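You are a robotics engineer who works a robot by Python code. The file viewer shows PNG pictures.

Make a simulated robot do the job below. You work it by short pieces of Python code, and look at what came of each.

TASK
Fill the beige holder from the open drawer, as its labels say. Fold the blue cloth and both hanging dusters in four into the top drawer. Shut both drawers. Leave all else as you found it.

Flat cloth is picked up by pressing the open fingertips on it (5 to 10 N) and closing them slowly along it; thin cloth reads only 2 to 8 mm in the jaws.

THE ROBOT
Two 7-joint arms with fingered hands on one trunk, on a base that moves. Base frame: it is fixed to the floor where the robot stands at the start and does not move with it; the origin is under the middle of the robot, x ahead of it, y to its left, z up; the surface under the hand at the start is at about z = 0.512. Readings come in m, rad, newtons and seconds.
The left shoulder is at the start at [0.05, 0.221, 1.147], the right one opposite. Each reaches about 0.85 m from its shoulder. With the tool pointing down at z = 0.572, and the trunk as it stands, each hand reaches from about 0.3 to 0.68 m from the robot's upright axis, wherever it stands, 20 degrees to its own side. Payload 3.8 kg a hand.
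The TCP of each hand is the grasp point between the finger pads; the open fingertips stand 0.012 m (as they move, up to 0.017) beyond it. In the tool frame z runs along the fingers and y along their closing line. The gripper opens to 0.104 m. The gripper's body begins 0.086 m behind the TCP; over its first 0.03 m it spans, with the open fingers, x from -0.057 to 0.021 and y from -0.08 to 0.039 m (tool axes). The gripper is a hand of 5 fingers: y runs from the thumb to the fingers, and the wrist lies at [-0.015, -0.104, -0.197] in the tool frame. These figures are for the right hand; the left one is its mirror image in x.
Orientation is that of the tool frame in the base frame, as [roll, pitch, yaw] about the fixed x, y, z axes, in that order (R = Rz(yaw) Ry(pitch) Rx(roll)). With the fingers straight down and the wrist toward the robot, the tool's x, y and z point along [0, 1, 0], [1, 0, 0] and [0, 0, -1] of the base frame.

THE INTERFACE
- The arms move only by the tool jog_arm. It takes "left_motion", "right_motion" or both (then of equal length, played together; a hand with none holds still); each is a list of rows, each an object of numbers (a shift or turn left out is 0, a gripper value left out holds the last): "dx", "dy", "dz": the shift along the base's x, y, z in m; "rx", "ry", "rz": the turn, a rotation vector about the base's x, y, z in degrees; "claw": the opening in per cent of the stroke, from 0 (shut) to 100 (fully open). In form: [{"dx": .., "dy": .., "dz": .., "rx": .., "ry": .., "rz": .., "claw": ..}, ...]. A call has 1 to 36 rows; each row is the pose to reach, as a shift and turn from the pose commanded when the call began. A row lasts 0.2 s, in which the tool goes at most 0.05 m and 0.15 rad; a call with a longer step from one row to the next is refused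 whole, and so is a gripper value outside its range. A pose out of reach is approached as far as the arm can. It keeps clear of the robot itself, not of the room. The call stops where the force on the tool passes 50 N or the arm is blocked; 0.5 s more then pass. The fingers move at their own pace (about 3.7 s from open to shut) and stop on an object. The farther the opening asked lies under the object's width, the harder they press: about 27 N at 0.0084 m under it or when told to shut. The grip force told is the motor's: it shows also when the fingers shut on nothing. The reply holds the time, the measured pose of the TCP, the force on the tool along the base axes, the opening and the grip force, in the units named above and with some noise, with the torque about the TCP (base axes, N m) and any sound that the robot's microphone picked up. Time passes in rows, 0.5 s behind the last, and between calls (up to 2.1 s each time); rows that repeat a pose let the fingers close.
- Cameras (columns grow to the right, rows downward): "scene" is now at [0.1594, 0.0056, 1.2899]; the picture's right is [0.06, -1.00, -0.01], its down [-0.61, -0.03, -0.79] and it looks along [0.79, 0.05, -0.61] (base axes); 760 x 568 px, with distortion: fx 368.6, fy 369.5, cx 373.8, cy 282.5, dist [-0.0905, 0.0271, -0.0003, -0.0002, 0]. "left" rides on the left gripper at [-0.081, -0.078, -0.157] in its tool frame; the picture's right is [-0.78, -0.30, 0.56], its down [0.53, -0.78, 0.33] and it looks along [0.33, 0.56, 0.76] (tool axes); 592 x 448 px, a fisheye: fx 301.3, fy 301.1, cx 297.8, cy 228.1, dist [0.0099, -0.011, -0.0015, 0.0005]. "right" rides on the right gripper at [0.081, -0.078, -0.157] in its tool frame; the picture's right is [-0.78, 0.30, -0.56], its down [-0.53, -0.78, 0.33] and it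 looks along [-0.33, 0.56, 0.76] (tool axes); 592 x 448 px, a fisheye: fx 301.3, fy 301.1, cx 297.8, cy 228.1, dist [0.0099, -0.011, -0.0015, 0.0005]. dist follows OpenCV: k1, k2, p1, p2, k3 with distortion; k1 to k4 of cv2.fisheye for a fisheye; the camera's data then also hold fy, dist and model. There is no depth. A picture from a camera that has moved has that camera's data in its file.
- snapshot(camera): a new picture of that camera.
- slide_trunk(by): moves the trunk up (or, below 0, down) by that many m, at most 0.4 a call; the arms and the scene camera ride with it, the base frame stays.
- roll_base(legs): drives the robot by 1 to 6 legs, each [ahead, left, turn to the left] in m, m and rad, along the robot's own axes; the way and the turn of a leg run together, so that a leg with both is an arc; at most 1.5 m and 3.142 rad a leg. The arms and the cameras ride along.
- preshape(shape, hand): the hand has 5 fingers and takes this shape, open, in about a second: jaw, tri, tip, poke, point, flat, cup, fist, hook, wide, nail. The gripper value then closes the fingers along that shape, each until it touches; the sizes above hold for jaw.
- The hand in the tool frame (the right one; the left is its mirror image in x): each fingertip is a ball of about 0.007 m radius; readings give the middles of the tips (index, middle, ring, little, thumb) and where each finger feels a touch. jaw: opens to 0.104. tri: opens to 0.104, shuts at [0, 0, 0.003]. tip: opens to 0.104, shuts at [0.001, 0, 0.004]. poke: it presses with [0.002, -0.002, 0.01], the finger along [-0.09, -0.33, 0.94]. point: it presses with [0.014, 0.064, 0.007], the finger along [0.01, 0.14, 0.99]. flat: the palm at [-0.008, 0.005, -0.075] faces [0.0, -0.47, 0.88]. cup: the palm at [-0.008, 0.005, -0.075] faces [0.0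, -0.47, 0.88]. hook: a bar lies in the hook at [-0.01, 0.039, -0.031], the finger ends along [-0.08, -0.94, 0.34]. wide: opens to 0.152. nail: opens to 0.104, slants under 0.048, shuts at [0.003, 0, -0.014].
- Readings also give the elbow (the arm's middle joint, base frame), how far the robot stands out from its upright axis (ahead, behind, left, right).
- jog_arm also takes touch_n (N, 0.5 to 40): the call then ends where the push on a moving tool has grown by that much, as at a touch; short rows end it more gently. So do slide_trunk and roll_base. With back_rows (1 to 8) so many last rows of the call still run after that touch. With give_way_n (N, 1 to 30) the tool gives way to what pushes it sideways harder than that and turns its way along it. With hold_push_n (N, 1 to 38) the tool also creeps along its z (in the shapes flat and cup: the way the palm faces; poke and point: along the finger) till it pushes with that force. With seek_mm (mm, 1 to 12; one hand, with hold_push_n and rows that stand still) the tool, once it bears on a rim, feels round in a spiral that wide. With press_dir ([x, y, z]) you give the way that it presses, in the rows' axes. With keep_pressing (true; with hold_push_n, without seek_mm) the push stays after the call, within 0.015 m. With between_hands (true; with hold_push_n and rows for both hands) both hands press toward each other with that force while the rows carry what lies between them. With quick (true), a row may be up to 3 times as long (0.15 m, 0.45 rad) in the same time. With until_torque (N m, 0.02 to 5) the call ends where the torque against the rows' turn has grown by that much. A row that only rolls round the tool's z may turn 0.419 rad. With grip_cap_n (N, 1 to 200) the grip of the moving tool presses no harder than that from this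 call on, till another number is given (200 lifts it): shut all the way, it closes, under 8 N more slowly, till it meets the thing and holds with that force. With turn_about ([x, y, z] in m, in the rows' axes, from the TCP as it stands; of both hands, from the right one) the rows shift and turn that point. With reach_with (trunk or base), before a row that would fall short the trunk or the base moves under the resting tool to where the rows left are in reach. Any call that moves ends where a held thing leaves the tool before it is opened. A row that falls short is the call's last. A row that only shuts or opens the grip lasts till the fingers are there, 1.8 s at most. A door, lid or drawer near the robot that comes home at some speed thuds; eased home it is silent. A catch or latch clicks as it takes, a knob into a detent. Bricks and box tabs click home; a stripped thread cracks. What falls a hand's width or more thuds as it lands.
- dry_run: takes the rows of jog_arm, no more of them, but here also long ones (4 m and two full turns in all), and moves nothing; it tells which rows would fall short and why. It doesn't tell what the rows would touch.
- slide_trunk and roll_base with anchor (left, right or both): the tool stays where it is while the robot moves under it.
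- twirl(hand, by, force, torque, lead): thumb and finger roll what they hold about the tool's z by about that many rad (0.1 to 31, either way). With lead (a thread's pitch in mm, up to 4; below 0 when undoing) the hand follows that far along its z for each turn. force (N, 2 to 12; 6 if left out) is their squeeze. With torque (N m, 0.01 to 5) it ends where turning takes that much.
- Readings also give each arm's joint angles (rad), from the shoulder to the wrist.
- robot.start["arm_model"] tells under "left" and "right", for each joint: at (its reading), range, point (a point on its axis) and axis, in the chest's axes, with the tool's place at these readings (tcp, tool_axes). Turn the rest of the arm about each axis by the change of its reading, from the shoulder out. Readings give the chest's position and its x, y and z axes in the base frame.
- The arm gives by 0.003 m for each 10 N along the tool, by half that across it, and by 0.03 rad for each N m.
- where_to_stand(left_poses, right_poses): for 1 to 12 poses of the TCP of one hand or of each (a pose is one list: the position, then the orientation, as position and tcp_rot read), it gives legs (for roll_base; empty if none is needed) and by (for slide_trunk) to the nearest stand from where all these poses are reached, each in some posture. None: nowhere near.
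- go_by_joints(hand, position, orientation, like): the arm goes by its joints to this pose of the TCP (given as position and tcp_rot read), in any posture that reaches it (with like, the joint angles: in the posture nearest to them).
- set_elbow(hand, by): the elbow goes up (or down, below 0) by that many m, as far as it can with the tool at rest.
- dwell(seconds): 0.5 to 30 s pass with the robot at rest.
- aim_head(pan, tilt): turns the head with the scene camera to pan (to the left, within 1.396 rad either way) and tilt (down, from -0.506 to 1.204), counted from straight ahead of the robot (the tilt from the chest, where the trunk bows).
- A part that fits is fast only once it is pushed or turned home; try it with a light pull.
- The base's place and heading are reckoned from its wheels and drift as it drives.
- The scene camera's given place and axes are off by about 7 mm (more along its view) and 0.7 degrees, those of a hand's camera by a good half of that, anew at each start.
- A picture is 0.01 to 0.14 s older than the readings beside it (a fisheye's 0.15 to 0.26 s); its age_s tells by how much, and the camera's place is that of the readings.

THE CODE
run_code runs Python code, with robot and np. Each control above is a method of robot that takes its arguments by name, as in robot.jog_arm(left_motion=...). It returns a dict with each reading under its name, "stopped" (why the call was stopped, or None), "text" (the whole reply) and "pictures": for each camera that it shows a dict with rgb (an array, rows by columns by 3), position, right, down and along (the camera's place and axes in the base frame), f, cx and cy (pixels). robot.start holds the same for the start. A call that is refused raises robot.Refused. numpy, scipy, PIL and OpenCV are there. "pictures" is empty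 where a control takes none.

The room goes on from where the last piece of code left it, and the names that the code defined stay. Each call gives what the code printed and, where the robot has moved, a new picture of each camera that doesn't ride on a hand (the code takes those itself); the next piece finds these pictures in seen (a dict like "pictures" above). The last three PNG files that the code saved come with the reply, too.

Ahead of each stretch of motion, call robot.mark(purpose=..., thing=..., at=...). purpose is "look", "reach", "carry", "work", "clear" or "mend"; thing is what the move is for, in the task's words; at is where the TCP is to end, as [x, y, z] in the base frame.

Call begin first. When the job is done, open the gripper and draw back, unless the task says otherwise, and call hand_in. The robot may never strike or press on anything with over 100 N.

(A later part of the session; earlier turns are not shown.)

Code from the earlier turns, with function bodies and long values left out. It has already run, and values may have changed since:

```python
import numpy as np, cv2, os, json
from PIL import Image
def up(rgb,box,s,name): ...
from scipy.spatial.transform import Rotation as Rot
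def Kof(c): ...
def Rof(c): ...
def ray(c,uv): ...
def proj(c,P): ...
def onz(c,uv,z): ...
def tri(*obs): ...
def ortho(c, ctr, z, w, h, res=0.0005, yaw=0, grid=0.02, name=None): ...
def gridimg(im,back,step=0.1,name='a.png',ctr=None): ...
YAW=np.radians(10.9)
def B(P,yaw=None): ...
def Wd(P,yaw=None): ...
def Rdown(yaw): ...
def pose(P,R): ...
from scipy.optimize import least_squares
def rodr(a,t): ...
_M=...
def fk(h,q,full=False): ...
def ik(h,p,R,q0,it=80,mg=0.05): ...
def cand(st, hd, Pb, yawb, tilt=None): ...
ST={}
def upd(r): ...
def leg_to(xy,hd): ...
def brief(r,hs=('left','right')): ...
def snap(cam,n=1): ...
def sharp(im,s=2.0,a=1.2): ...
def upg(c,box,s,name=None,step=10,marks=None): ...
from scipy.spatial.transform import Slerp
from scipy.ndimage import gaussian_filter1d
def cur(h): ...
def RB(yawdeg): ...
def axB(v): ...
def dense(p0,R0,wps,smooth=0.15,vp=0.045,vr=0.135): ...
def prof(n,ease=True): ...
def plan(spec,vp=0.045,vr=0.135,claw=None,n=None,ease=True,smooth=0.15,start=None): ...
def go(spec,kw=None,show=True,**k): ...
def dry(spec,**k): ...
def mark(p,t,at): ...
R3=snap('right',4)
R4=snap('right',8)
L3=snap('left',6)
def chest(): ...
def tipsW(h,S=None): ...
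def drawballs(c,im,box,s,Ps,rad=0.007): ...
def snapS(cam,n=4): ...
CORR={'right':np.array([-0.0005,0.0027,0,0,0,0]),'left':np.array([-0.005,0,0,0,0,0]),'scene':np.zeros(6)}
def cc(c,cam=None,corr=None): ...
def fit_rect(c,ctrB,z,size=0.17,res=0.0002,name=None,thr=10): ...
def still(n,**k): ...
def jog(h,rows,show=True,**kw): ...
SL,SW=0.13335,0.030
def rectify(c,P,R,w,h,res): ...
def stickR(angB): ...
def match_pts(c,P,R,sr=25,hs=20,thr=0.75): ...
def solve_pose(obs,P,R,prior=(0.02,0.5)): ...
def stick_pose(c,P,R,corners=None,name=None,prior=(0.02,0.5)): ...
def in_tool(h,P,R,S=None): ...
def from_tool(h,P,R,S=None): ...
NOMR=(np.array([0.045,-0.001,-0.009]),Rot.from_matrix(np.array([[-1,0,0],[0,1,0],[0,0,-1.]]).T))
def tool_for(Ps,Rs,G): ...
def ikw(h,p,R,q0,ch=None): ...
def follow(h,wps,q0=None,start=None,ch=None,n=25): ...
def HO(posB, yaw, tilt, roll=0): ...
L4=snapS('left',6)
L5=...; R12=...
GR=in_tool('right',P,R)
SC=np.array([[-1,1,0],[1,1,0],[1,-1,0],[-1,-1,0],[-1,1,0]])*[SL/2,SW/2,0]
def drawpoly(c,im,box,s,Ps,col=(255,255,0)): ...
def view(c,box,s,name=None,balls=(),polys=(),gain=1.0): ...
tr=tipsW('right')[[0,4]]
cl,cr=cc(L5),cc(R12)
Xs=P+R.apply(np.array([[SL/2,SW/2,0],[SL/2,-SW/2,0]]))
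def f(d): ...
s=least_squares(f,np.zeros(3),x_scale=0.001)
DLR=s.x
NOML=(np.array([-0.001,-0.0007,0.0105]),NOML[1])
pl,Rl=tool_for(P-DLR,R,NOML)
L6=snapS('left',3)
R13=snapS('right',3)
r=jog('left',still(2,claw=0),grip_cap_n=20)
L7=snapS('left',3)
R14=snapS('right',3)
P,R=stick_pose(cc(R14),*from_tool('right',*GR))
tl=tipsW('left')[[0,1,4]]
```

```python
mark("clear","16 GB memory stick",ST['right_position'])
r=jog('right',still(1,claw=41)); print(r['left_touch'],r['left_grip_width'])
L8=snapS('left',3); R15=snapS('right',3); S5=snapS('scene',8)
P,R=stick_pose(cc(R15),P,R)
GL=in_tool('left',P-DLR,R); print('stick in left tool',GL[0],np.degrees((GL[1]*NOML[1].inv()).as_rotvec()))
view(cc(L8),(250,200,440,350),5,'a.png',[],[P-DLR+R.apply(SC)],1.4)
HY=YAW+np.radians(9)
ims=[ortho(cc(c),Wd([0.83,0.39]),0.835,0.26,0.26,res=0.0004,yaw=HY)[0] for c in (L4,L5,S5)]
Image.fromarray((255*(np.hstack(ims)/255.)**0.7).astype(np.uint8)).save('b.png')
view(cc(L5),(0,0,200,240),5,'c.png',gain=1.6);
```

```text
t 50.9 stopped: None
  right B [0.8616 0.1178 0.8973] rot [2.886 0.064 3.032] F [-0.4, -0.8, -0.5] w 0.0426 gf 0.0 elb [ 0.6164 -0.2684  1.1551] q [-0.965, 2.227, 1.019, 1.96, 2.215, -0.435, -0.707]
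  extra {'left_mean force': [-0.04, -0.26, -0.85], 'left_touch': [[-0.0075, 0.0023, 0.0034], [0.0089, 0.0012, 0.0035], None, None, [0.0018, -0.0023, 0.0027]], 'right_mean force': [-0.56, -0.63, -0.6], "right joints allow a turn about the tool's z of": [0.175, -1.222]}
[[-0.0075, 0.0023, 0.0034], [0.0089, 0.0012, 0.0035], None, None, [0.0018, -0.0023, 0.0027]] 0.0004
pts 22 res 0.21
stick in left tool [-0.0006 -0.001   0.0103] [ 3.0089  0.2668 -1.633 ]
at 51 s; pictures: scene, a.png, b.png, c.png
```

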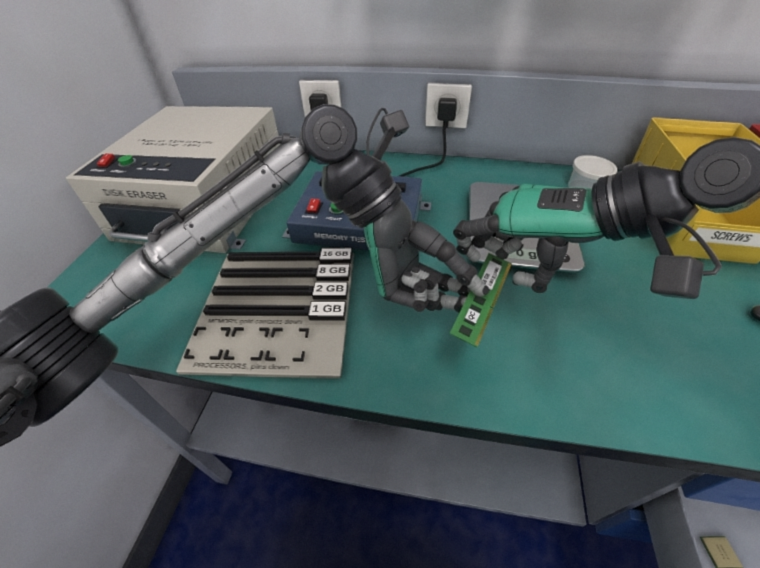

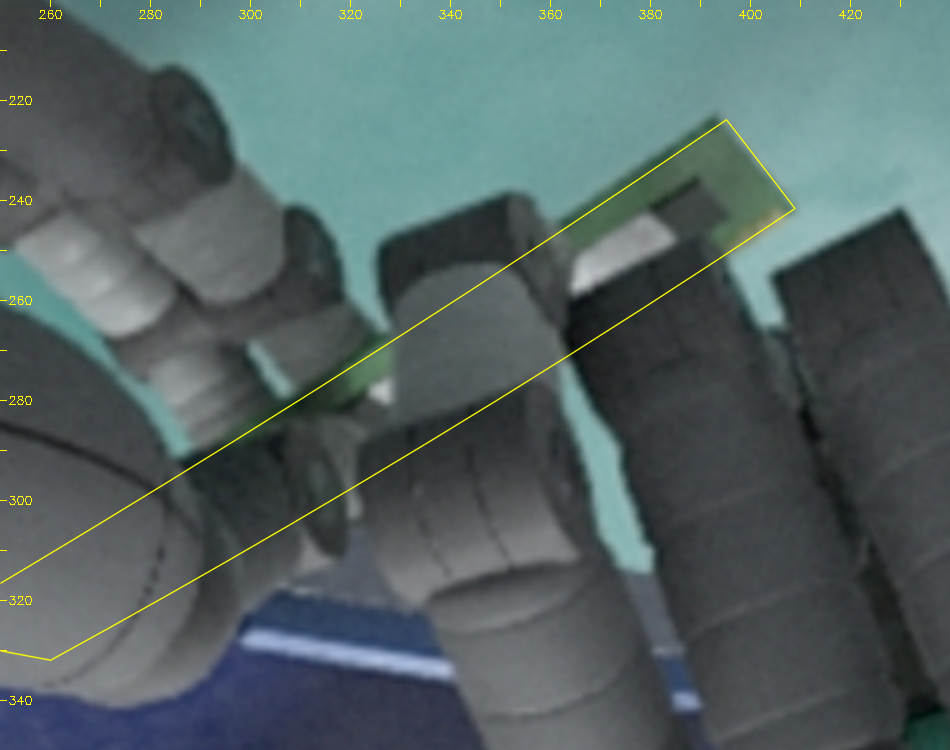

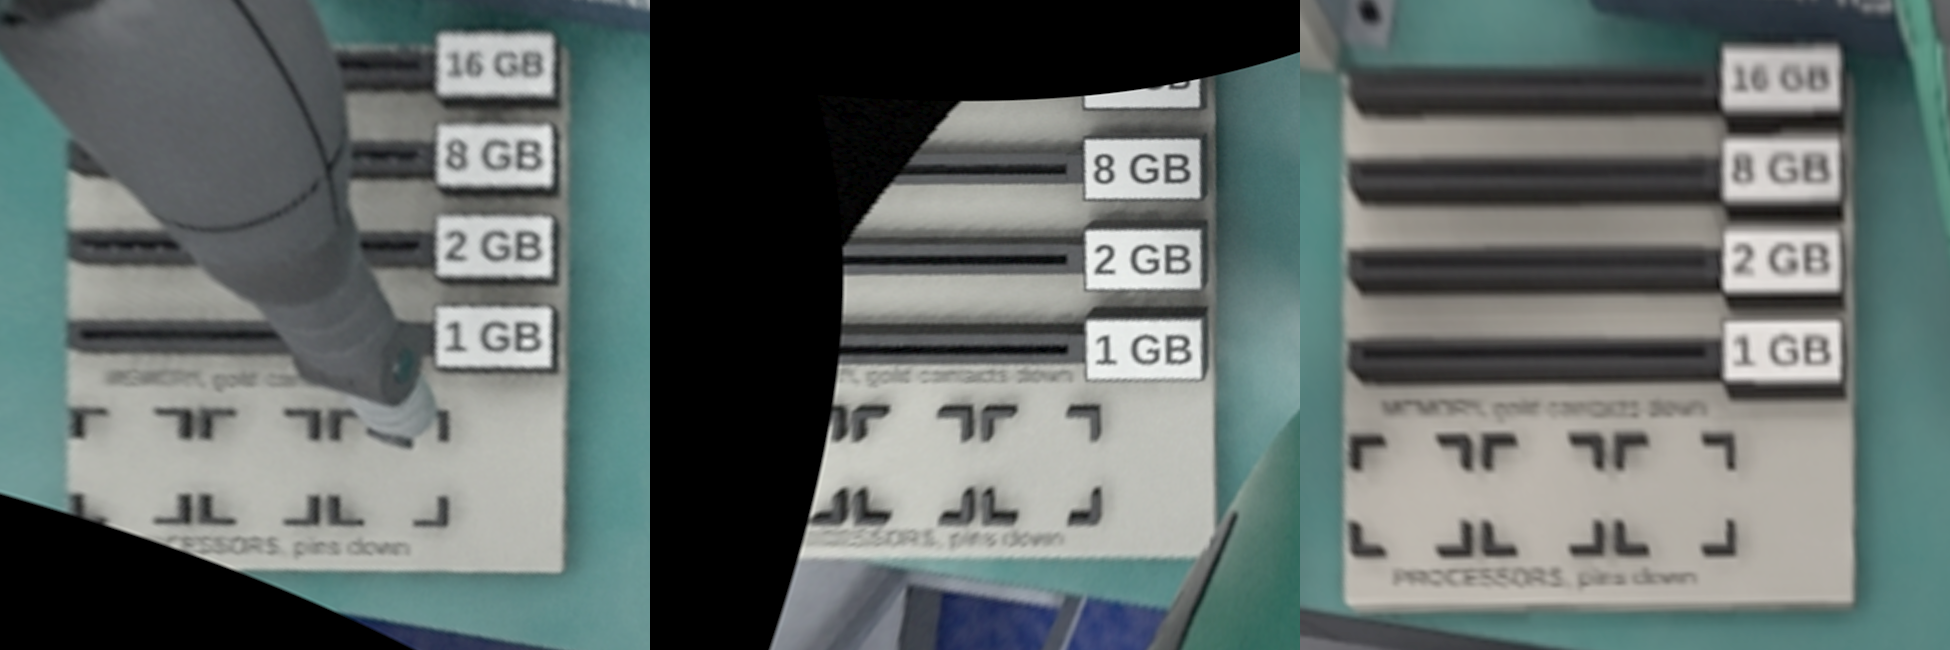

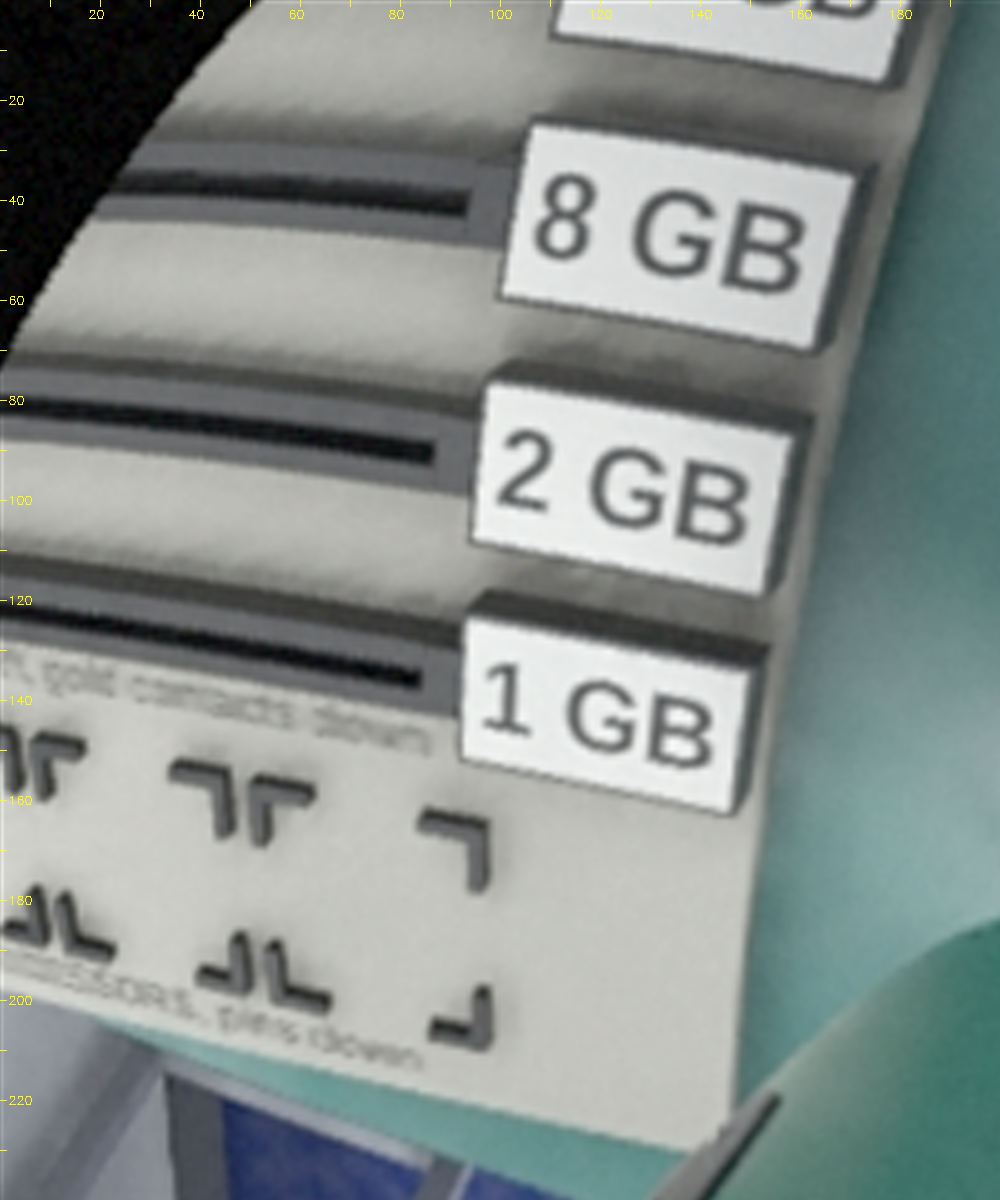

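```python
from scipy.ndimage import map_coordinates
def lum(c,ch=None):
    f=c['rgb'].astype(np.float32); g=f.mean(2) if ch is None else f@np.array(ch,np.float32); return cv2.GaussianBlur(g,(0,0),0.6)
def edge_obs(c,g,P,R,segs,sr,step=0.004,minc=5):
    X=[];U=[];N=[];ID=[]
    for si,(a,b,nrm,kind) in enumerate(segs):
        a,b,nrm=map(np.array,(a,b,nrm)); n=max(2,int(np.linalg.norm(b-a)/step))
        for t in (np.arange(n)+.5)/n:
            x=a+t*(b-a); u=proj(c,P+R.apply(x)); tg=proj(c,P+R.apply(x+1e-3*(b-a)/np.linalg.norm(b-a)))-u; tg/=np.linalg.norm(tg)
            nn=np.array([-tg[1],tg[0]]); 
            if nn@(proj(c,P+R.apply(x+1e-3*nrm))-u)<0: nn=-nn
            if not(6<u[0]<g.shape[1]-6 and 6<u[1]<g.shape[0]-6): continue
            s=np.arange(-sr-3,sr+3.01,0.1); pr=np.mean([map_coordinates(g,(u+k*tg+np.outer(s,nn)).T[::-1],order=1,mode='nearest') for k in(-1.5,0,1.5)],0)
            if kind=='e': d=gaussian_filter1d(pr,6,order=1)*10      # brighter along nrm
            else:
                w=int(round(10*abs(nn@(proj(c,P+R.apply(x+kind*nrm))-u)))); w=max(w,15); ps=gaussian_filter1d(pr,4); d=np.minimum(np.roll(ps,w),np.roll(ps,-w))-ps; d=0.5*(np.roll(ps,w)+np.roll(ps,-w))-ps-1e3*(d<0.5)
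            i=30+np.argmax(d[30:-30])
            if d[i]<minc or i<=30 or i>=len(s)-31: continue
            X.append(x);U.append(u+s[i]*nn);N.append(nn);ID.append(si)
    return np.array(X),np.array(U),np.array(N),np.array(ID)
PITCH=0.036
def holder_segs(ks=(0,1,2,3),gk=(0,1,2,3),gx=(-0.06,0.062),x0=0.0745,x1=0.1205,hw=0.012):
    S=[]
    for k in ks:
        y=k*PITCH
        S+=[((x0+.002,y-hw,0),(x1-.002,y-hw,0),(0,1,0),'e'),((x0+.002,y+hw,0),(x1-.002,y+hw,0),(0,-1,0),'e'),((x0,y-hw+.002,0),(x0,y+hw-.002,0),(1,0,0),'e'),((x1,y-hw+.002,0),(x1,y+hw-.002,0),(-1,0,0),'e')]
    for k in gk: S.append(((gx[0],k*PITCH,0),(gx[1],k*PITCH,0),(0,1,0),0.0035))
    return S
def fit_edges(c,P,R,segs,srs=(5,2.5,1.5),prior=(0.01,0.01),g=None,minc=3,show=True):
    g=lum(c) if g is None else g; P0,R0=P,R
    for sr in srs:
        X,U,N,ID=edge_obs(c,g,P,R,segs,sr,minc=minc)
        def f(x): return np.r_[((proj(c,P0+x[:3]+(Rot.from_rotvec(x[3:])*R0).apply(X))-U)*N).sum(1),0.3*x[:3]/prior[0],0.3*x[3:]/np.array(prior[1])]
        s=least_squares(f,np.r_[P-P0,(R*R0.inv()).as_rotvec()],loss='cauchy',f_scale=0.4,x_scale=[.001]*3+[.01]*3); P=P0+s.x[:3]; R=Rot.from_rotvec(s.x[3:])*R0
    if show: print(' edges',len(X),'res',round(float(np.median(np.abs(s.fun[:-6]))),2),end=' ')
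    return P,R
def segpolys(P,R,segs): return [P+R.apply(np.array([s[0],s[1]])) for s in segs]
def hrep(P,R): print(B(P),(np.degrees((Rot.from_euler('z',-YAW)*R).as_euler('xyz'))+[0,0,90]).round(2))
HR0=Rot.from_euler('z',HY-np.pi/2); _,back=ortho(cc(L4),Wd([0.83,0.39]),0.835,0.26,0.26,res=0.0004,yaw=HY)
HF={}
L3['cam']='left'
for nm,c,px in [('L4',L4,(249.5,336)),('L3',L3,(249.5,336)),('L5',L5,(249.5,349)),('S5',S5,(238,352))]:
    HF[nm]=fit_edges(cc(c),back(*px),HR0,holder_segs(),prior=(0.01,(0.003,0.003,0.05))); print(nm,end=' '); hrep(*HF[nm])
a=view(cc(L5),(0,0,200,200),4,polys=segpolys(*HF['L5'],holder_segs()),gain=1.5); b=view(cc(L4),(200,200,400,400),4,polys=segpolys(*HF['L4'],holder_segs()),gain=1.5)
Image.fromarray(np.hstack([a,b])).save('a.png')
c3,c4=cc(R3),cc(R4)
for nm,a,b in [('handle left bend',(296,210),(995-592,135)),('front low left',(187,146),(826-592,60)),('wall corner',(200,163),(846-592,83))]:
    P_,e=tri((c3,a),(c4,b)); print(nm,B(P_),e)
print('cam box',[in_tool('right',onz(S5,uv,z),Rot.identity())[0] for uv,z in [((677,277),R15['position'][2]+0.01)]], np.linalg.norm(onz(S5,(655,257),R15['position'][2]+0.01)-onz(S5,(702,259),R15['position'][2]+0.01)))
im,bk=ortho(c3,Wd([0.62,-0.42]),0.5127,0.4,0.45,res=0.0005,yaw=YAW); Image.fromarray(im).save('b.png')
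```

```text
edges 161 res 0.11 L4 [0.822  0.4195 0.8339] [ 1.02 -0.21  8.35]
 edges 125 res 0.18 L3 [0.8203 0.4178 0.8387] [-0.05 -0.46  8.37]
 edges 154 res 0.19 L5 [0.8154 0.4183 0.8348] [ 0.08 -0.03  9.35]
 edges 236 res 0.1 S5 [0.8131 0.4222 0.8373] [0.09 0.34 9.15]
handle left bend [ 0.6894 -0.3362  0.7088] [0.0007, 0.0007]
front low left [ 0.7252 -0.2016  0.6399] [0.0, 0.0]
wall corner [ 0.7174 -0.2282  0.6384] [0.0009, 0.0009]
cam box [array([ 0.0748, -0.088 , -0.1703])] 0.03473772836230929
at 51 s; pictures: a.png, b.png
```

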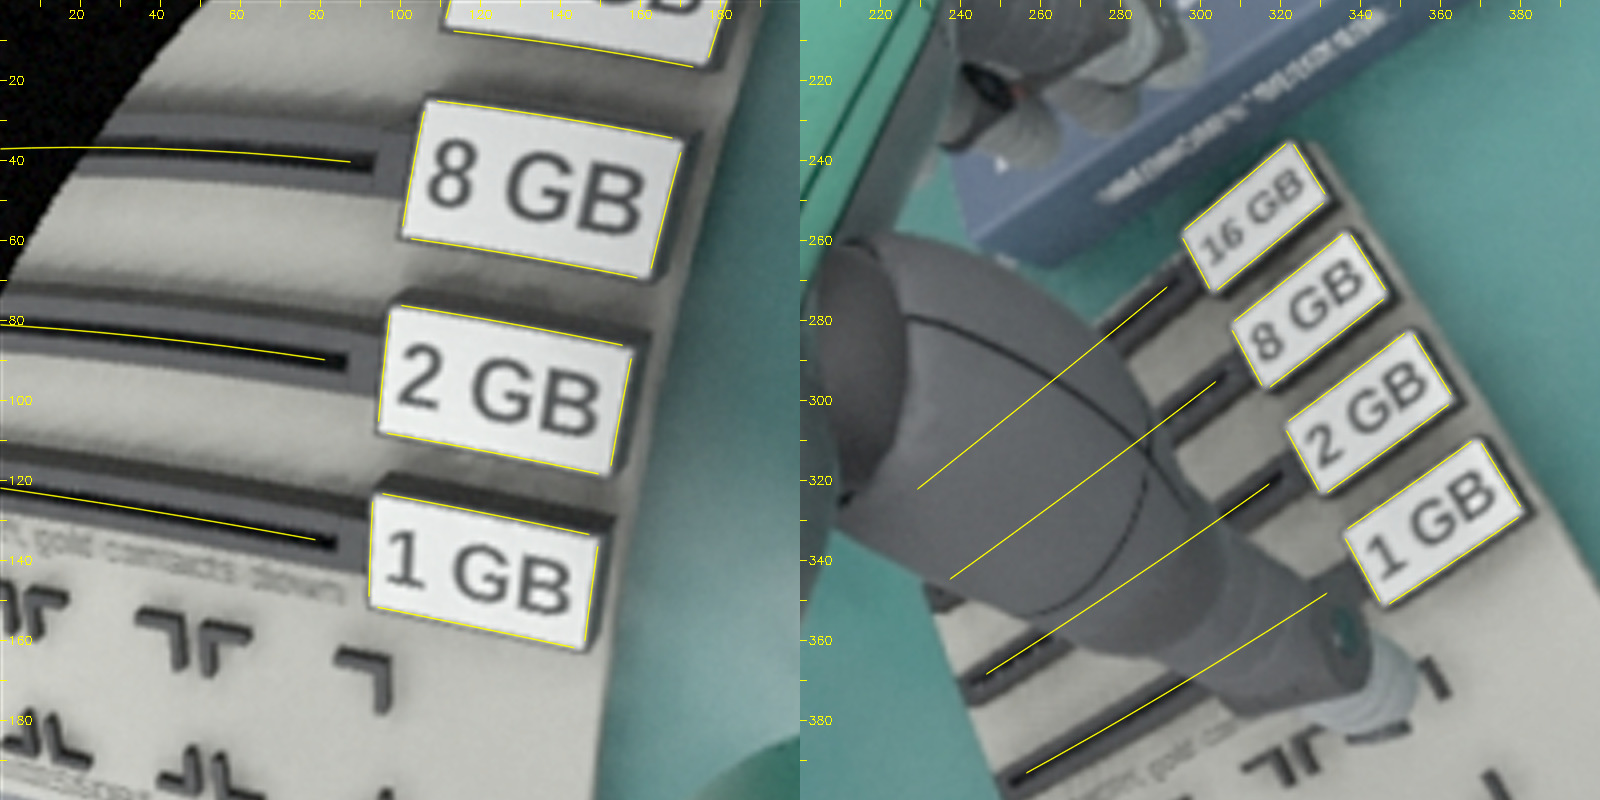

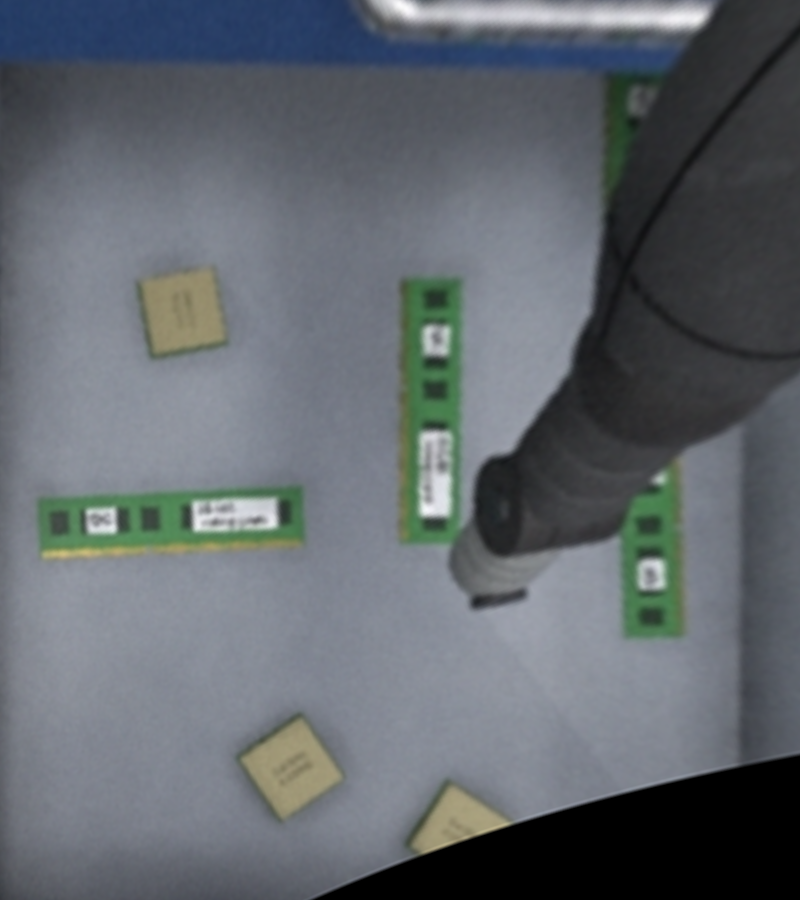

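```python
HP=Wd([0.8205,0.4185,0.835]); HR=Rot.from_euler('z',YAW+np.radians(8.6)-np.pi/2)
UPR=Rot.from_euler('x',np.pi/2)
def slot_pose(k,h,HP_=None,HR_=None):   # label-face centre of the stick, lower edge h over the slot's top
    HP_=HP if HP_ is None else HP_; HR_=HR if HR_ is None else HR_
    return HP_+HR_.apply([0,k*PITCH-0.0007,h+SW/2]),HR_*UPR
pl,Rl=tool_for(*slot_pose(3,0.012),GL)
p0,R0=cur('left'); mid=(p0+pl)/2+[0,0,0.03]; 
wl=[(Wd([0.87,0.30,0.93]),Slerp([0,1],Rot.concatenate([R0,Rl]))(0.6)),(pl+[0,0,0.025],Rl),(pl,Rl)]
q,e,m,z,pts=follow('left',wl); print(B(pl),e,m,z,q.round(2),pts[3],pts[5]); dry({'left':wl})
for k in range(3):
    a=tool_for(*slot_pose(k,0),GL); q2,e,pts=ikw('left',*a,q); print(k,e,q2.round(2),pts[3])
rng=np.random.default_rng(0)
def allik(h,p,R,n=14,ch=None):
    rg=_M[h]['rg']; out=[]
    for i in range(n):
        q,e,pts=ikw(h,p,R,rng.uniform(rg[:,0],rg[:,1]),ch)
        if e<1e-3: out.append((round(float(np.minimum(q-rg[:,0],rg[:,1]-q).min()),2),q.round(2),pts[3].round(2)))
    return sorted(out,key=lambda x:-x[0])
for pb,yw in [((0.592,-0.4355,0.505),-90),((0.60,-0.46,0.505),90)]:
    print(pb,yw); [print('  ',x) for x in allik('right',Wd(pb),RB(yw))[:5]]
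pr,Rr=cur('right'); ndir=R.apply([0,0,1])
wr=[(pr+0.03*ndir,Rr),(Wd([0.76,-0.26,0.93]),RB(18)),(Wd([0.60,-0.40,0.88]),RB(-5)),(Wd([0.565,-0.43,0.68]),RB(-50)),(Wd([0.56,-0.4355,0.56]),RB(-90))]
q,e,m,z,pts=follow('right',wr,n=40); print(e,m,z,q.round(2),pts[3],pts[5]); dry({'right':wr})
```

```text
[0.927  0.4352 0.8723] 1.3079507003911076e-05 0.2582629948822812 0.9539181764515638 [ 1.26  1.15 -1.07  1.99  0.84 -1.25  0.97] [0.5581 0.6456 1.0344] [0.8112 0.4369 1.0637]
15 rows: every row is in reach
left fingertips at the last pose, as now bent (base frame): [[0.836, 0.597, 0.869], [0.831, 0.613, 0.869], [0.812, 0.624, 0.937], [0.808, 0.635, 0.942], [0.821, 0.6, 0.87]]
0 2.1331831045711074e-05 [ 1.15  1.41 -1.08  2.4   0.77 -1.25  1.2 ] [0.4937 0.6737 1.0612]
1 8.68992443295324e-05 [ 1.18  1.32 -1.08  2.27  0.79 -1.25  1.13] [0.5147 0.6664 1.0493]
2 2.170544369501909e-05 [ 1.21  1.24 -1.08  2.13  0.8  -1.24  1.05] [0.5358 0.657  1.0395]
(0.592, -0.4355, 0.505) -90
   (0.13, array([ 0.19, -0.1 ,  1.12,  1.46,  2.73,  0.81, -2.49]), array([ 0.44, -0.05,  0.8 ]))
   (0.11, array([ 1.02, -0.06,  2.12,  1.46,  2.75,  0.46,  2.59]), array([ 0.63, -0.06,  0.88]))
   (0.05, array([-0.17,  1.27, -0.64,  1.46, -2.81,  0.88, -0.74]), array([ 0.41, -0.33,  0.99]))
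   (0.05, array([ 1.32,  0.22,  2.52,  1.46, -0.02, -0.38, -1.45]), array([ 0.67, -0.13,  0.95]))
   (0.05, array([-0.17,  1.27, -0.64,  1.46, -2.81,  0.88, -0.74]), array([ 0.41, -0.33,  0.99]))
(0.6, -0.46, 0.505) 90
4.543232512760494e-05 0.18525676640528055 0.8049958140580402 [-0.05 -0.07  0.98  1.71 -0.23 -0.99  0.72] [ 0.3688 -0.057   0.805 ] [ 0.545  -0.3311  0.7572]
27 rows: every row is in reach
right fingertips at the last pose, as now bent (base frame): [[0.639, -0.349, 0.574], [0.623, -0.319, 0.607], [0.607, -0.321, 0.617], [0.596, -0.321, 0.623], [0.628, -0.293, 0.576]]
at 51 s; pictures: scene
```

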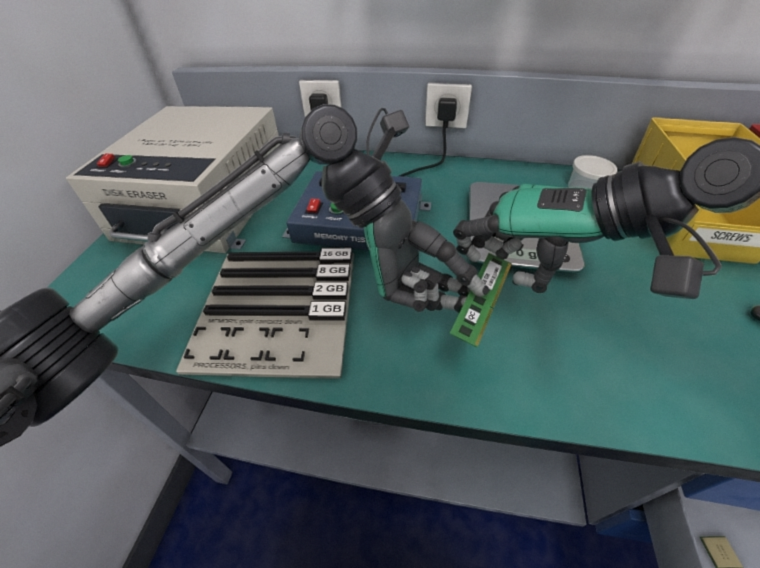

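```python
def combine(a,b,da=0,db=0):
    (ka,ra),(kb,rb)=list(a.items())[0],list(b.items())[0]; z=dict(dx=0.0)
    ra=[dict(z) for _ in range(da)]+ra; rb=[dict(z) for _ in range(db)]+rb; n=max(len(ra),len(rb))
    return {ka:ra+[dict(ra[-1]) for _ in range(n-len(ra))],kb:rb+[dict(rb[-1]) for _ in range(n-len(rb))]}
def run(m,**kw):
    r=upd(robot.jog_arm(**m,**kw)); brief(r,[k.split('_')[0] for k in m]); return r
wr[-1]=(Wd([0.555,-0.4355,0.56]),RB(-90))
m=combine(plan({'left':wl},n=20),plan({'right':wr}),da=2)
print(robot.dry_run(**m)['text'][:60])
mark("carry","16 GB memory stick",pl)
r=run(m)
L9=snapS('left',6); R16=snapS('right',6); S6=snapS('scene',8)
HF['L9']=fit_edges(cc(L9),HP,HR,holder_segs(),prior=(0.01,(0.003,0.003,0.05))); hrep(*HF['L9'])
P,R=from_tool('left',*GL)
view(cc(L9),(240,190,500,400),4.5,'a.png',polys=segpolys(*HF['L9'],holder_segs())+[P+R.apply(SC)],gain=1.4)
view(cc(S6),(190,190,370,330),6,'b.png',gain=1.4)
Image.fromarray(R16['rgb']).save('c.png')
```

```text
every row is in reach
left fingertips at the last pose, as n
t 56.7 stopped: None
  left B [0.9275 0.435  0.8718] rot [3.093 0.009 1.881] F [-0.1, 0.2, -0.4] w 0.0 gf 19.9 elb [0.5583 0.6462 1.0371] q [1.276, 1.152, -1.086, 1.988, 0.846, -1.237, 0.967]
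  right B [ 0.556  -0.4354  0.5602] rot [-3.138  0.002  0.194] F [0.5, 0.6, 0.7] w 0.0427 gf 0.1 elb [ 0.2918 -0.1346  0.846 ] q [-0.379, 0.218, 0.681, 1.719, -0.073, -1.051, 1.157]
  extra {'left_touch': [[-0.0074, 0.0009, 0.0026], [0.0063, 0.0003, 0.0031], None, None, [0.0, -0.0018, 0.0028]], "left joints allow a turn about the tool's z of": [3.491, -2.269], "right joints allow a turn about the tool's z of": [2.793, -1.222]}
 edges 215 res 0.28 [0.8197 0.4204 0.8387] [0.94 1.25 8.48]
at 57 s; pictures: scene, a.png, b.png, c.png
```

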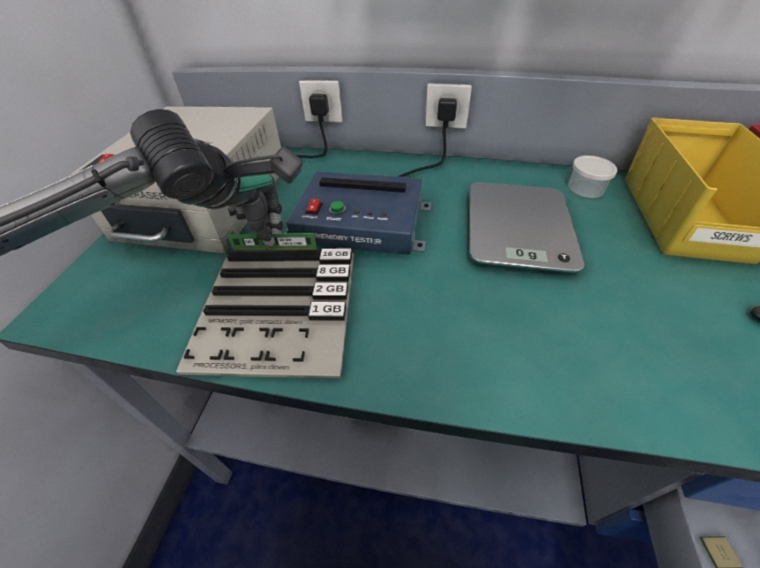

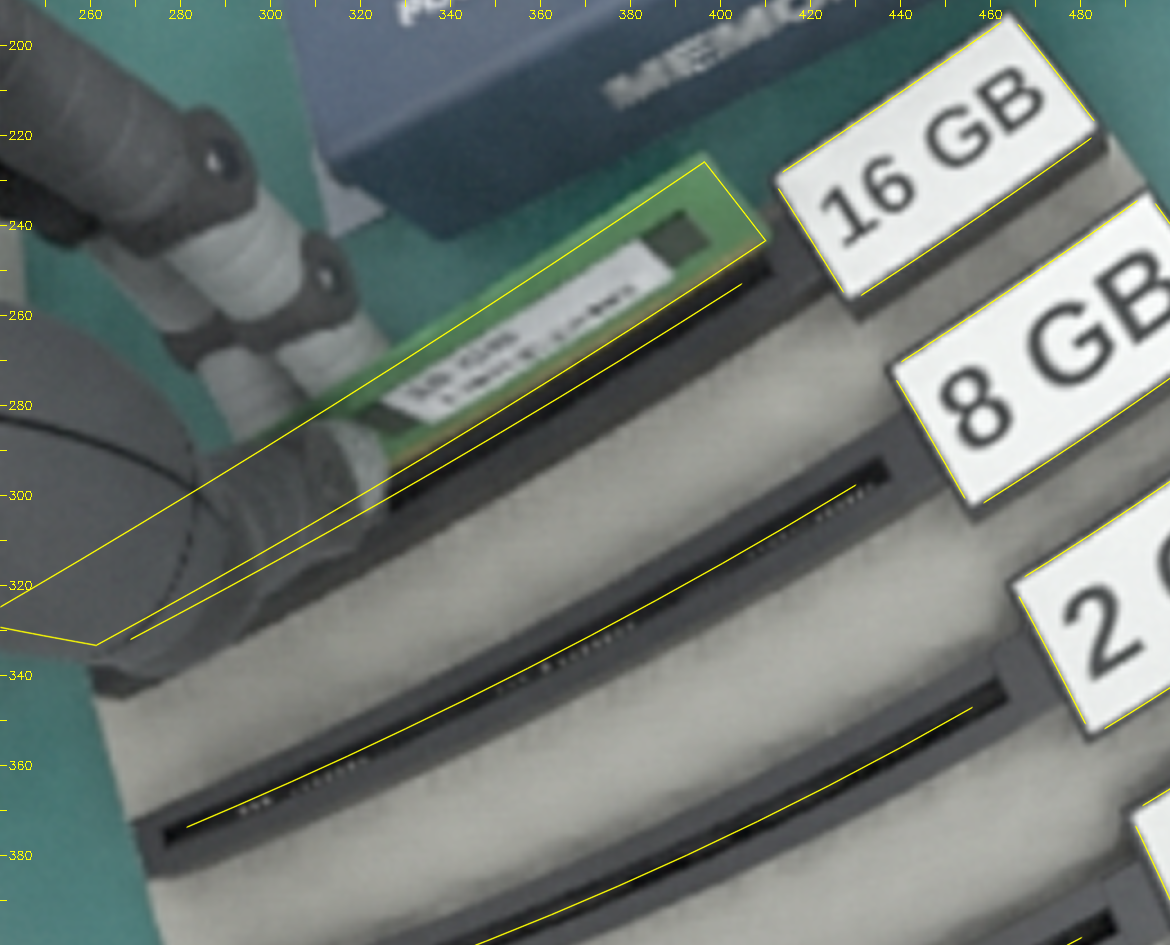

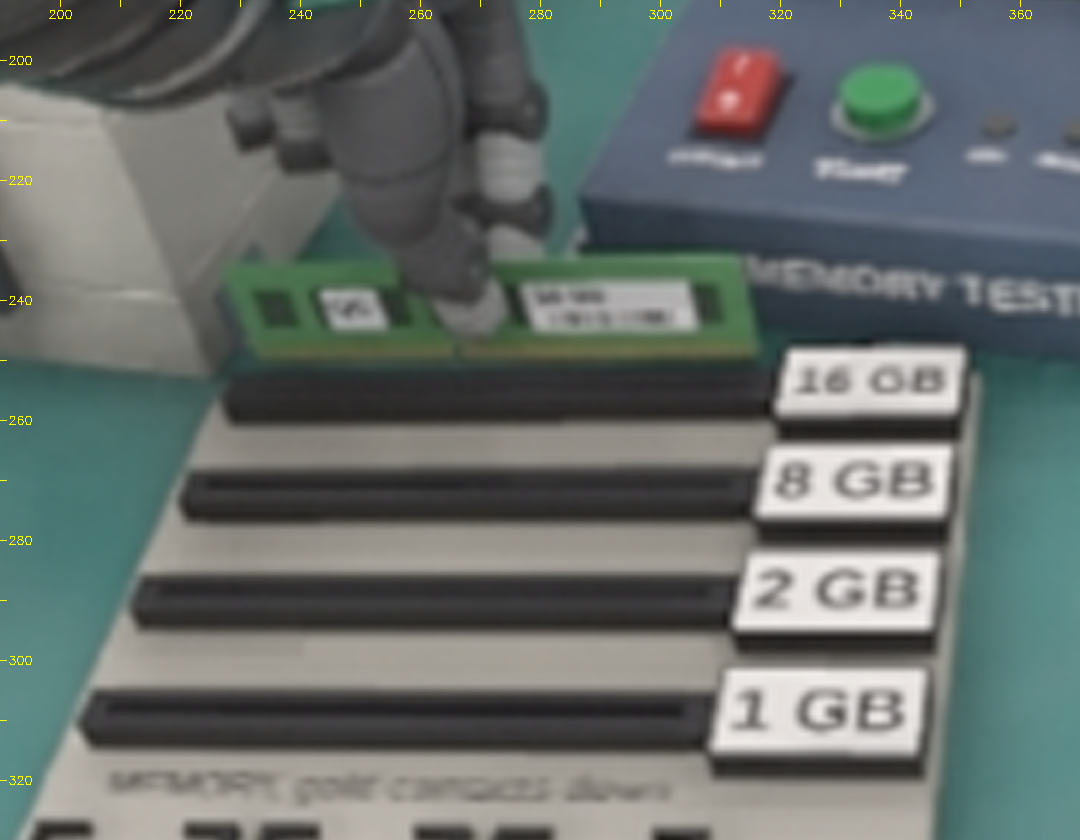

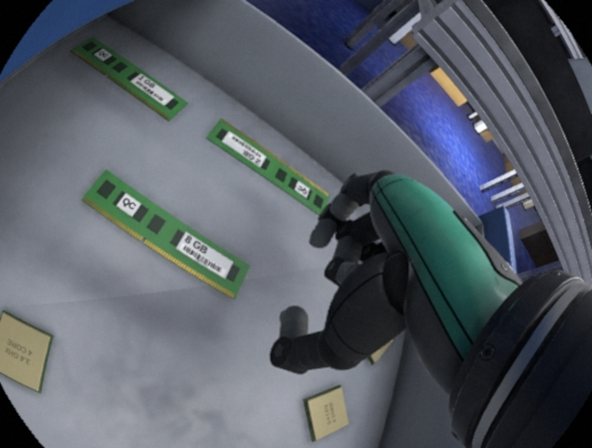

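```python
HM=dict(x0=0.0745,x1=0.1205,hw=0.012,zl=0.0,ge=0.0675)
def hsegs(m=None,ks=(0,1,2,3),gk=(0,1,2,3),ends=True):
    m=m or HM; x0,x1,hw,zl,ge=[m[k] for k in('x0','x1','hw','zl','ge')]; S=[]
    for k in ks:
        y=k*PITCH
        S+=[((x0+.002,y-hw,zl),(x1-.002,y-hw,zl),(0,1,0),'e'),((x0+.002,y+hw,zl),(x1-.002,y+hw,zl),(0,-1,0),'e'),((x0,y-hw+.002,zl),(x0,y+hw-.002,zl),(1,0,0),'e'),((x1,y-hw+.002,zl),(x1,y+hw-.002,zl),(-1,0,0),'e')]
    for k in gk:
        S.append(((-0.062,k*PITCH,0),(0.062,k*PITCH,0),(0,1,0),0.0035))
    return S
def rel_cam(c,P,R):  # camera expressed in the frame (P,R)
    d=dict(c); d['position']=R.inv().apply(c['position']-P); M=R.inv().as_matrix()@Rof(c); d['right'],d['down'],d['along']=M.T; return d
views={'L9':(L9,(0,1,2)),'L5':(L5,(0,1,2)),'L4':(L4,(0,)),'S5':(S5,(0,1,2,3))}
OB={}
for nm,(c,gk) in views.items():
    sg=hsegs(gk=gk); X,U,N,ID=edge_obs(cc(c),lum(c),*HF[nm],sg,1.8,minc=3); OB[nm]=(X,U,N,ID)
def f(x):
    out=[]
    for i,(nm,(X,U,N,ID)) in enumerate(OB.items()):
        X=X.copy(); lab=ID<16; e=ID%4
        X[lab&(e==2),0]+=x[0]; X[lab&(e==3),0]+=x[1]; X[lab&(e==0),1]-=x[2]; X[lab&(e==1),1]+=x[2]; X[lab,2]+=x[3]
        y=x[4+6*i:10+6*i]; P_,R_=HF[nm]
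        out.append(((proj(cc(views[nm][0]),P_+y[:3]+(Rot.from_rotvec(y[3:])*R_).apply(X))-U)*N).sum(1))
    return np.r_[np.concatenate(out),1e4*x[0]]
s=least_squares(f,np.zeros(4+24),loss='cauchy',f_scale=0.3,x_scale=[.001]*4+([.001]*3+[.01]*3)*4); print(s.x[:4],np.median(np.abs(s.fun)))
HM['x1']+=s.x[1];HM['hw']+=s.x[2];HM['zl']+=s.x[3]
for i,nm in enumerate(OB):
    y=s.x[4+6*i:10+6*i]; HF[nm]=(HF[nm][0]+y[:3],Rot.from_rotvec(y[3:])*HF[nm][1]); print(nm,end=' '); hrep(*HF[nm])
im=rectify(rel_cam(cc(L9),*HF['L9']),np.array([0.02,0.054,0]),Rot.identity(),0.22,0.15,0.0002)
im=(255*(im/255.)**0.55).astype(np.uint8); H_,W_=im.shape[:2]
for xx in (-0.0675,0.0675): X_=int((xx-0.02)/0.0002+(W_-1)/2); cv2.line(im,(X_,0),(X_,H_),(255,255,0),1)
for k in range(4): Y_=int((H_-1)/2-(k*PITCH-0.054)/0.0002); cv2.line(im,(0,Y_),(W_,Y_),(255,0,255),1)
Image.fromarray(im).save('a.png')
```

```text
[-0.     -0.0006 -0.0003 -0.0006] 0.08656073941598343
L9 [0.8198 0.4204 0.8389] [0.68 0.16 8.4 ]
L5 [0.8163 0.4175 0.8363] [ 1.03 -0.32  9.2 ]
L4 [0.8212 0.4184 0.8371] [0.54 0.1  8.52]
S5 [0.8085 0.4198 0.8435] [-0.74  0.29  9.37]
at 57 s; pictures: a.png
```

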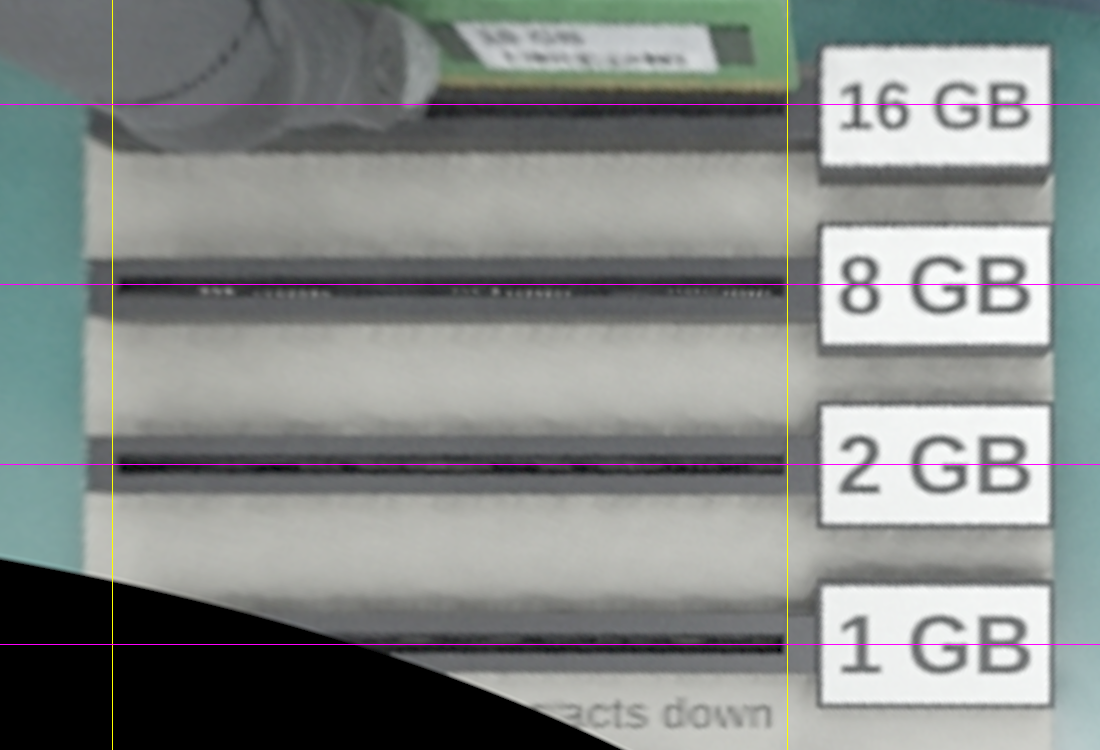

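```python
GX=-0.0005  # groove centre in the holder model
def stick_in_holder(cl,cs,k,gk,P,R,HPR,HSR,scale=None,ks=(0,1,2,3),name='a.png',gks=None):
    Hl=fit_edges(cc(cl),*HPR,hsegs(ks=ks,gk=gk),prior=(0.01,(0.01,0.01,0.05))); hrep(*Hl)
    Hs=fit_edges(cc(cs),*HSR,hsegs(gk=gk if gks is None else gks),srs=(2.5,1.5),prior=(0.01,(0.003,0.003,0.05)),minc=2); hrep(*Hs)
    a,b=rel_cam(cc(cl),*Hl),rel_cam(cc(cs),*Hs); Ph,Rh=Hl[1].inv().apply(P-Hl[0]),Hl[1].inv()*R; P0,R0=Ph,Rh; sc=scale or 1.0
    for sr in (22,12,8):
        obs=[(c,)+match_pts(c,Ph,Rh,sr,thr=0.62) for c in (a,b)]
        obs=[o for o in obs if len(o[1])]
        def f(x):
            Rn=Rot.from_rotvec(x[3:6])*R0
            return np.concatenate([(proj(c,P0+x[:3]+Rn.apply(X*(1+x[6])))-U).ravel() for c,X,U in obs]+[0.3*x[:3]/0.006,0.3*x[3:6]/np.array([0.03,0.01,0.01]),[(x[6]-(sc-1))*(1e4 if scale else 10)]])
        s=least_squares(f,np.zeros(7),loss='soft_l1',f_scale=0.3,x_scale=[.001]*3+[.01]*4); Ph=P0+s.x[:3]; Rh=Rot.from_rotvec(s.x[3:6])*R0; ss=1+s.x[6]
    print('pts',[len(o[1]) for o in obs],'res',np.median(np.abs(s.fun)).round(2),'scale',round(ss,4))
    for nm,(p_,r_,z) in [('prior',(P0,R0,1)),('fit',(Ph,Rh,ss))]:
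        E=p_+r_.apply(np.array([[-0.0664,-0.015,-0.0008],[0.0664,-0.015,-0.0008]])*z)-[GX,k*PITCH,0]
        print(nm,'lower corners mm',(E*1e3).round(1).tolist(),'rot',np.degrees((r_*UPR.inv()).as_rotvec()).round(2))
    o=[Ph+Rh.apply(SC*ss*0.996)]+segpolys(np.zeros(3),Rot.identity(),hsegs(ks=(k,),gk=(k,)))
    u=proj(b,Ph).astype(int)
    Image.fromarray(np.vstack([view(a,(290,205,450,315),6,polys=o,gain=1.4),view(b,(u[0]-64,u[1]-22,u[0]+96,u[1]+28),6,polys=o,gain=1.4)])).save(name)
    return Hl,Hs,Ph,Rh,ss
Hl,Hs,Ph,Rh,ss=stick_in_holder(L9,S6,3,(0,1,2),*from_tool('left',*GL),HF['L9'],HF['S5'])
```

```text
edges 191 res 0.11 [0.8197 0.4203 0.8392] [0.79 0.39 8.45]
 edges 205 res 0.11 [0.8095 0.4204 0.8423] [-0.68  0.3   9.38]
pts [8, 17] res 0.19 scale 0.9863
prior lower corners mm [[-63.9, 1.0, 5.0], [68.9, 1.2, 6.6]] rot [-1.03 -0.67  0.06]
fit lower corners mm [[-61.7, 0.2, 7.1], [69.3, -1.3, 8.8]] rot [-2.67 -0.71 -0.66]
at 57 s; pictures: a.png
```

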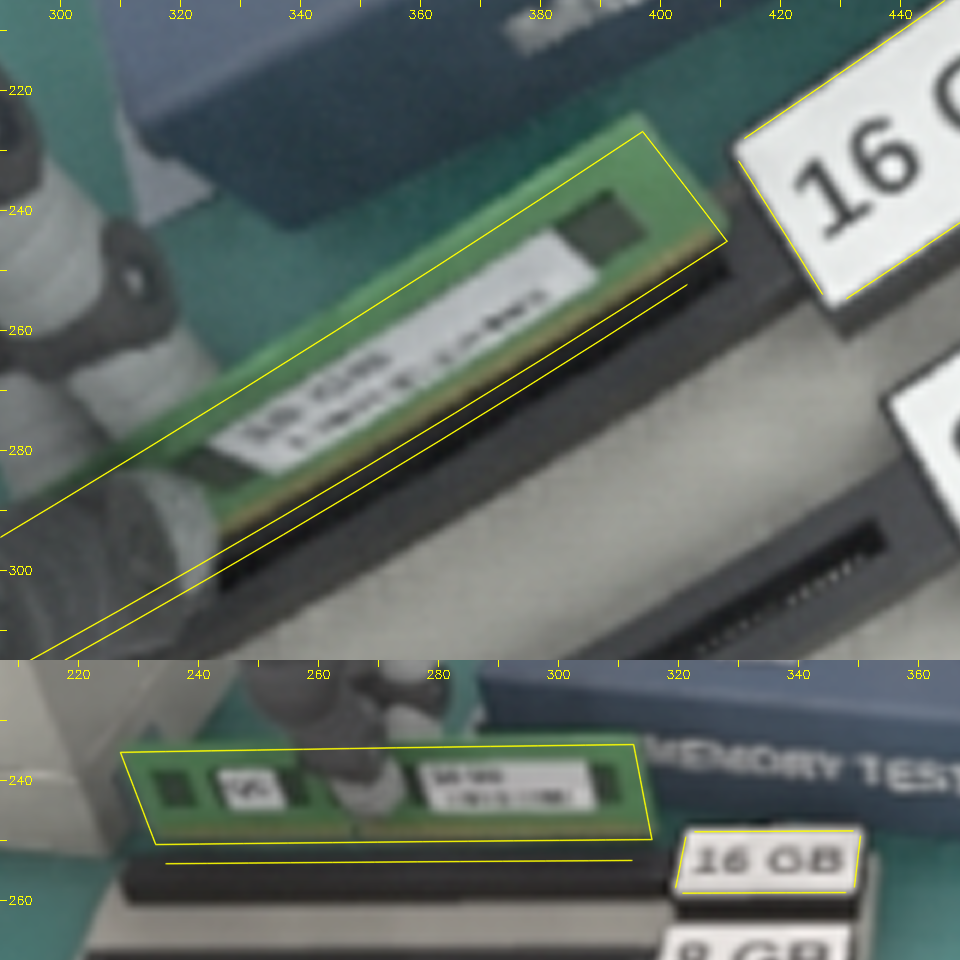

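```python
def rel_rows(h,dp,rv=(0,0,0),n=2,claw=None):
    rows=[]
    for i in range(1,n+1):
        f=i/n; row=dict(zip(['dx','dy','dz','rx','ry','rz'],[float(v) for v in np.r_[np.array(dp)*f,np.array(rv)*f]]))
        if claw is not None: row['claw']=claw
        rows.append(row)
    return rows
mark("work","16 GB memory stick into its slot",np.array(ST['left_position'])-[0,0,0.014])
r=jog('left',rel_rows('left',Hl[1].apply([-0.0034,-0.0006,-0.005]),Hl[1].apply([0,0.7,0.4])))
L10=snapS('left',6); S7=snapS('scene',8)
Hl,Hs,Ph,Rh,ss=stick_in_holder(L10,S7,3,(0,1,2),*from_tool('left',*GL),Hl,Hs)
```

```text
t 57.5 stopped: None
  left B [0.9258 0.4378 0.8678] rot [ 3.093 -0.003  1.89 ] F [0.2, 0.1, -0.3] w 0.0 gf 20.3 elb [0.5573 0.6462 1.0362] q [1.271, 1.155, -1.091, 1.99, 0.831, -1.243, 0.976]
  extra {'left_touch': [[-0.0082, 0.0015, 0.0029], [0.0079, 0.0012, 0.0029], None, None, [0.0002, -0.0019, 0.0029]], "left joints allow a turn about the tool's z of": [3.491, -2.269]}
 edges 191 res 0.14 [0.8194 0.4204 0.8392] [0.82 0.4  8.47]
 edges 205 res 0.1 [0.8096 0.4202 0.8422] [-0.66  0.31  9.38]
pts [8, 20] res 0.17 scale 0.9958
prior lower corners mm [[-67.1, -0.6, 1.8], [65.7, 0.7, 1.8]] rot [-1.04  0.01  0.56]
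fit lower corners mm [[-66.3, -2.4, 3.6], [65.9, 0.5, 4.0]] rot [-2.65 -0.2   1.25]
at 58 s; pictures: scene, a.png
```

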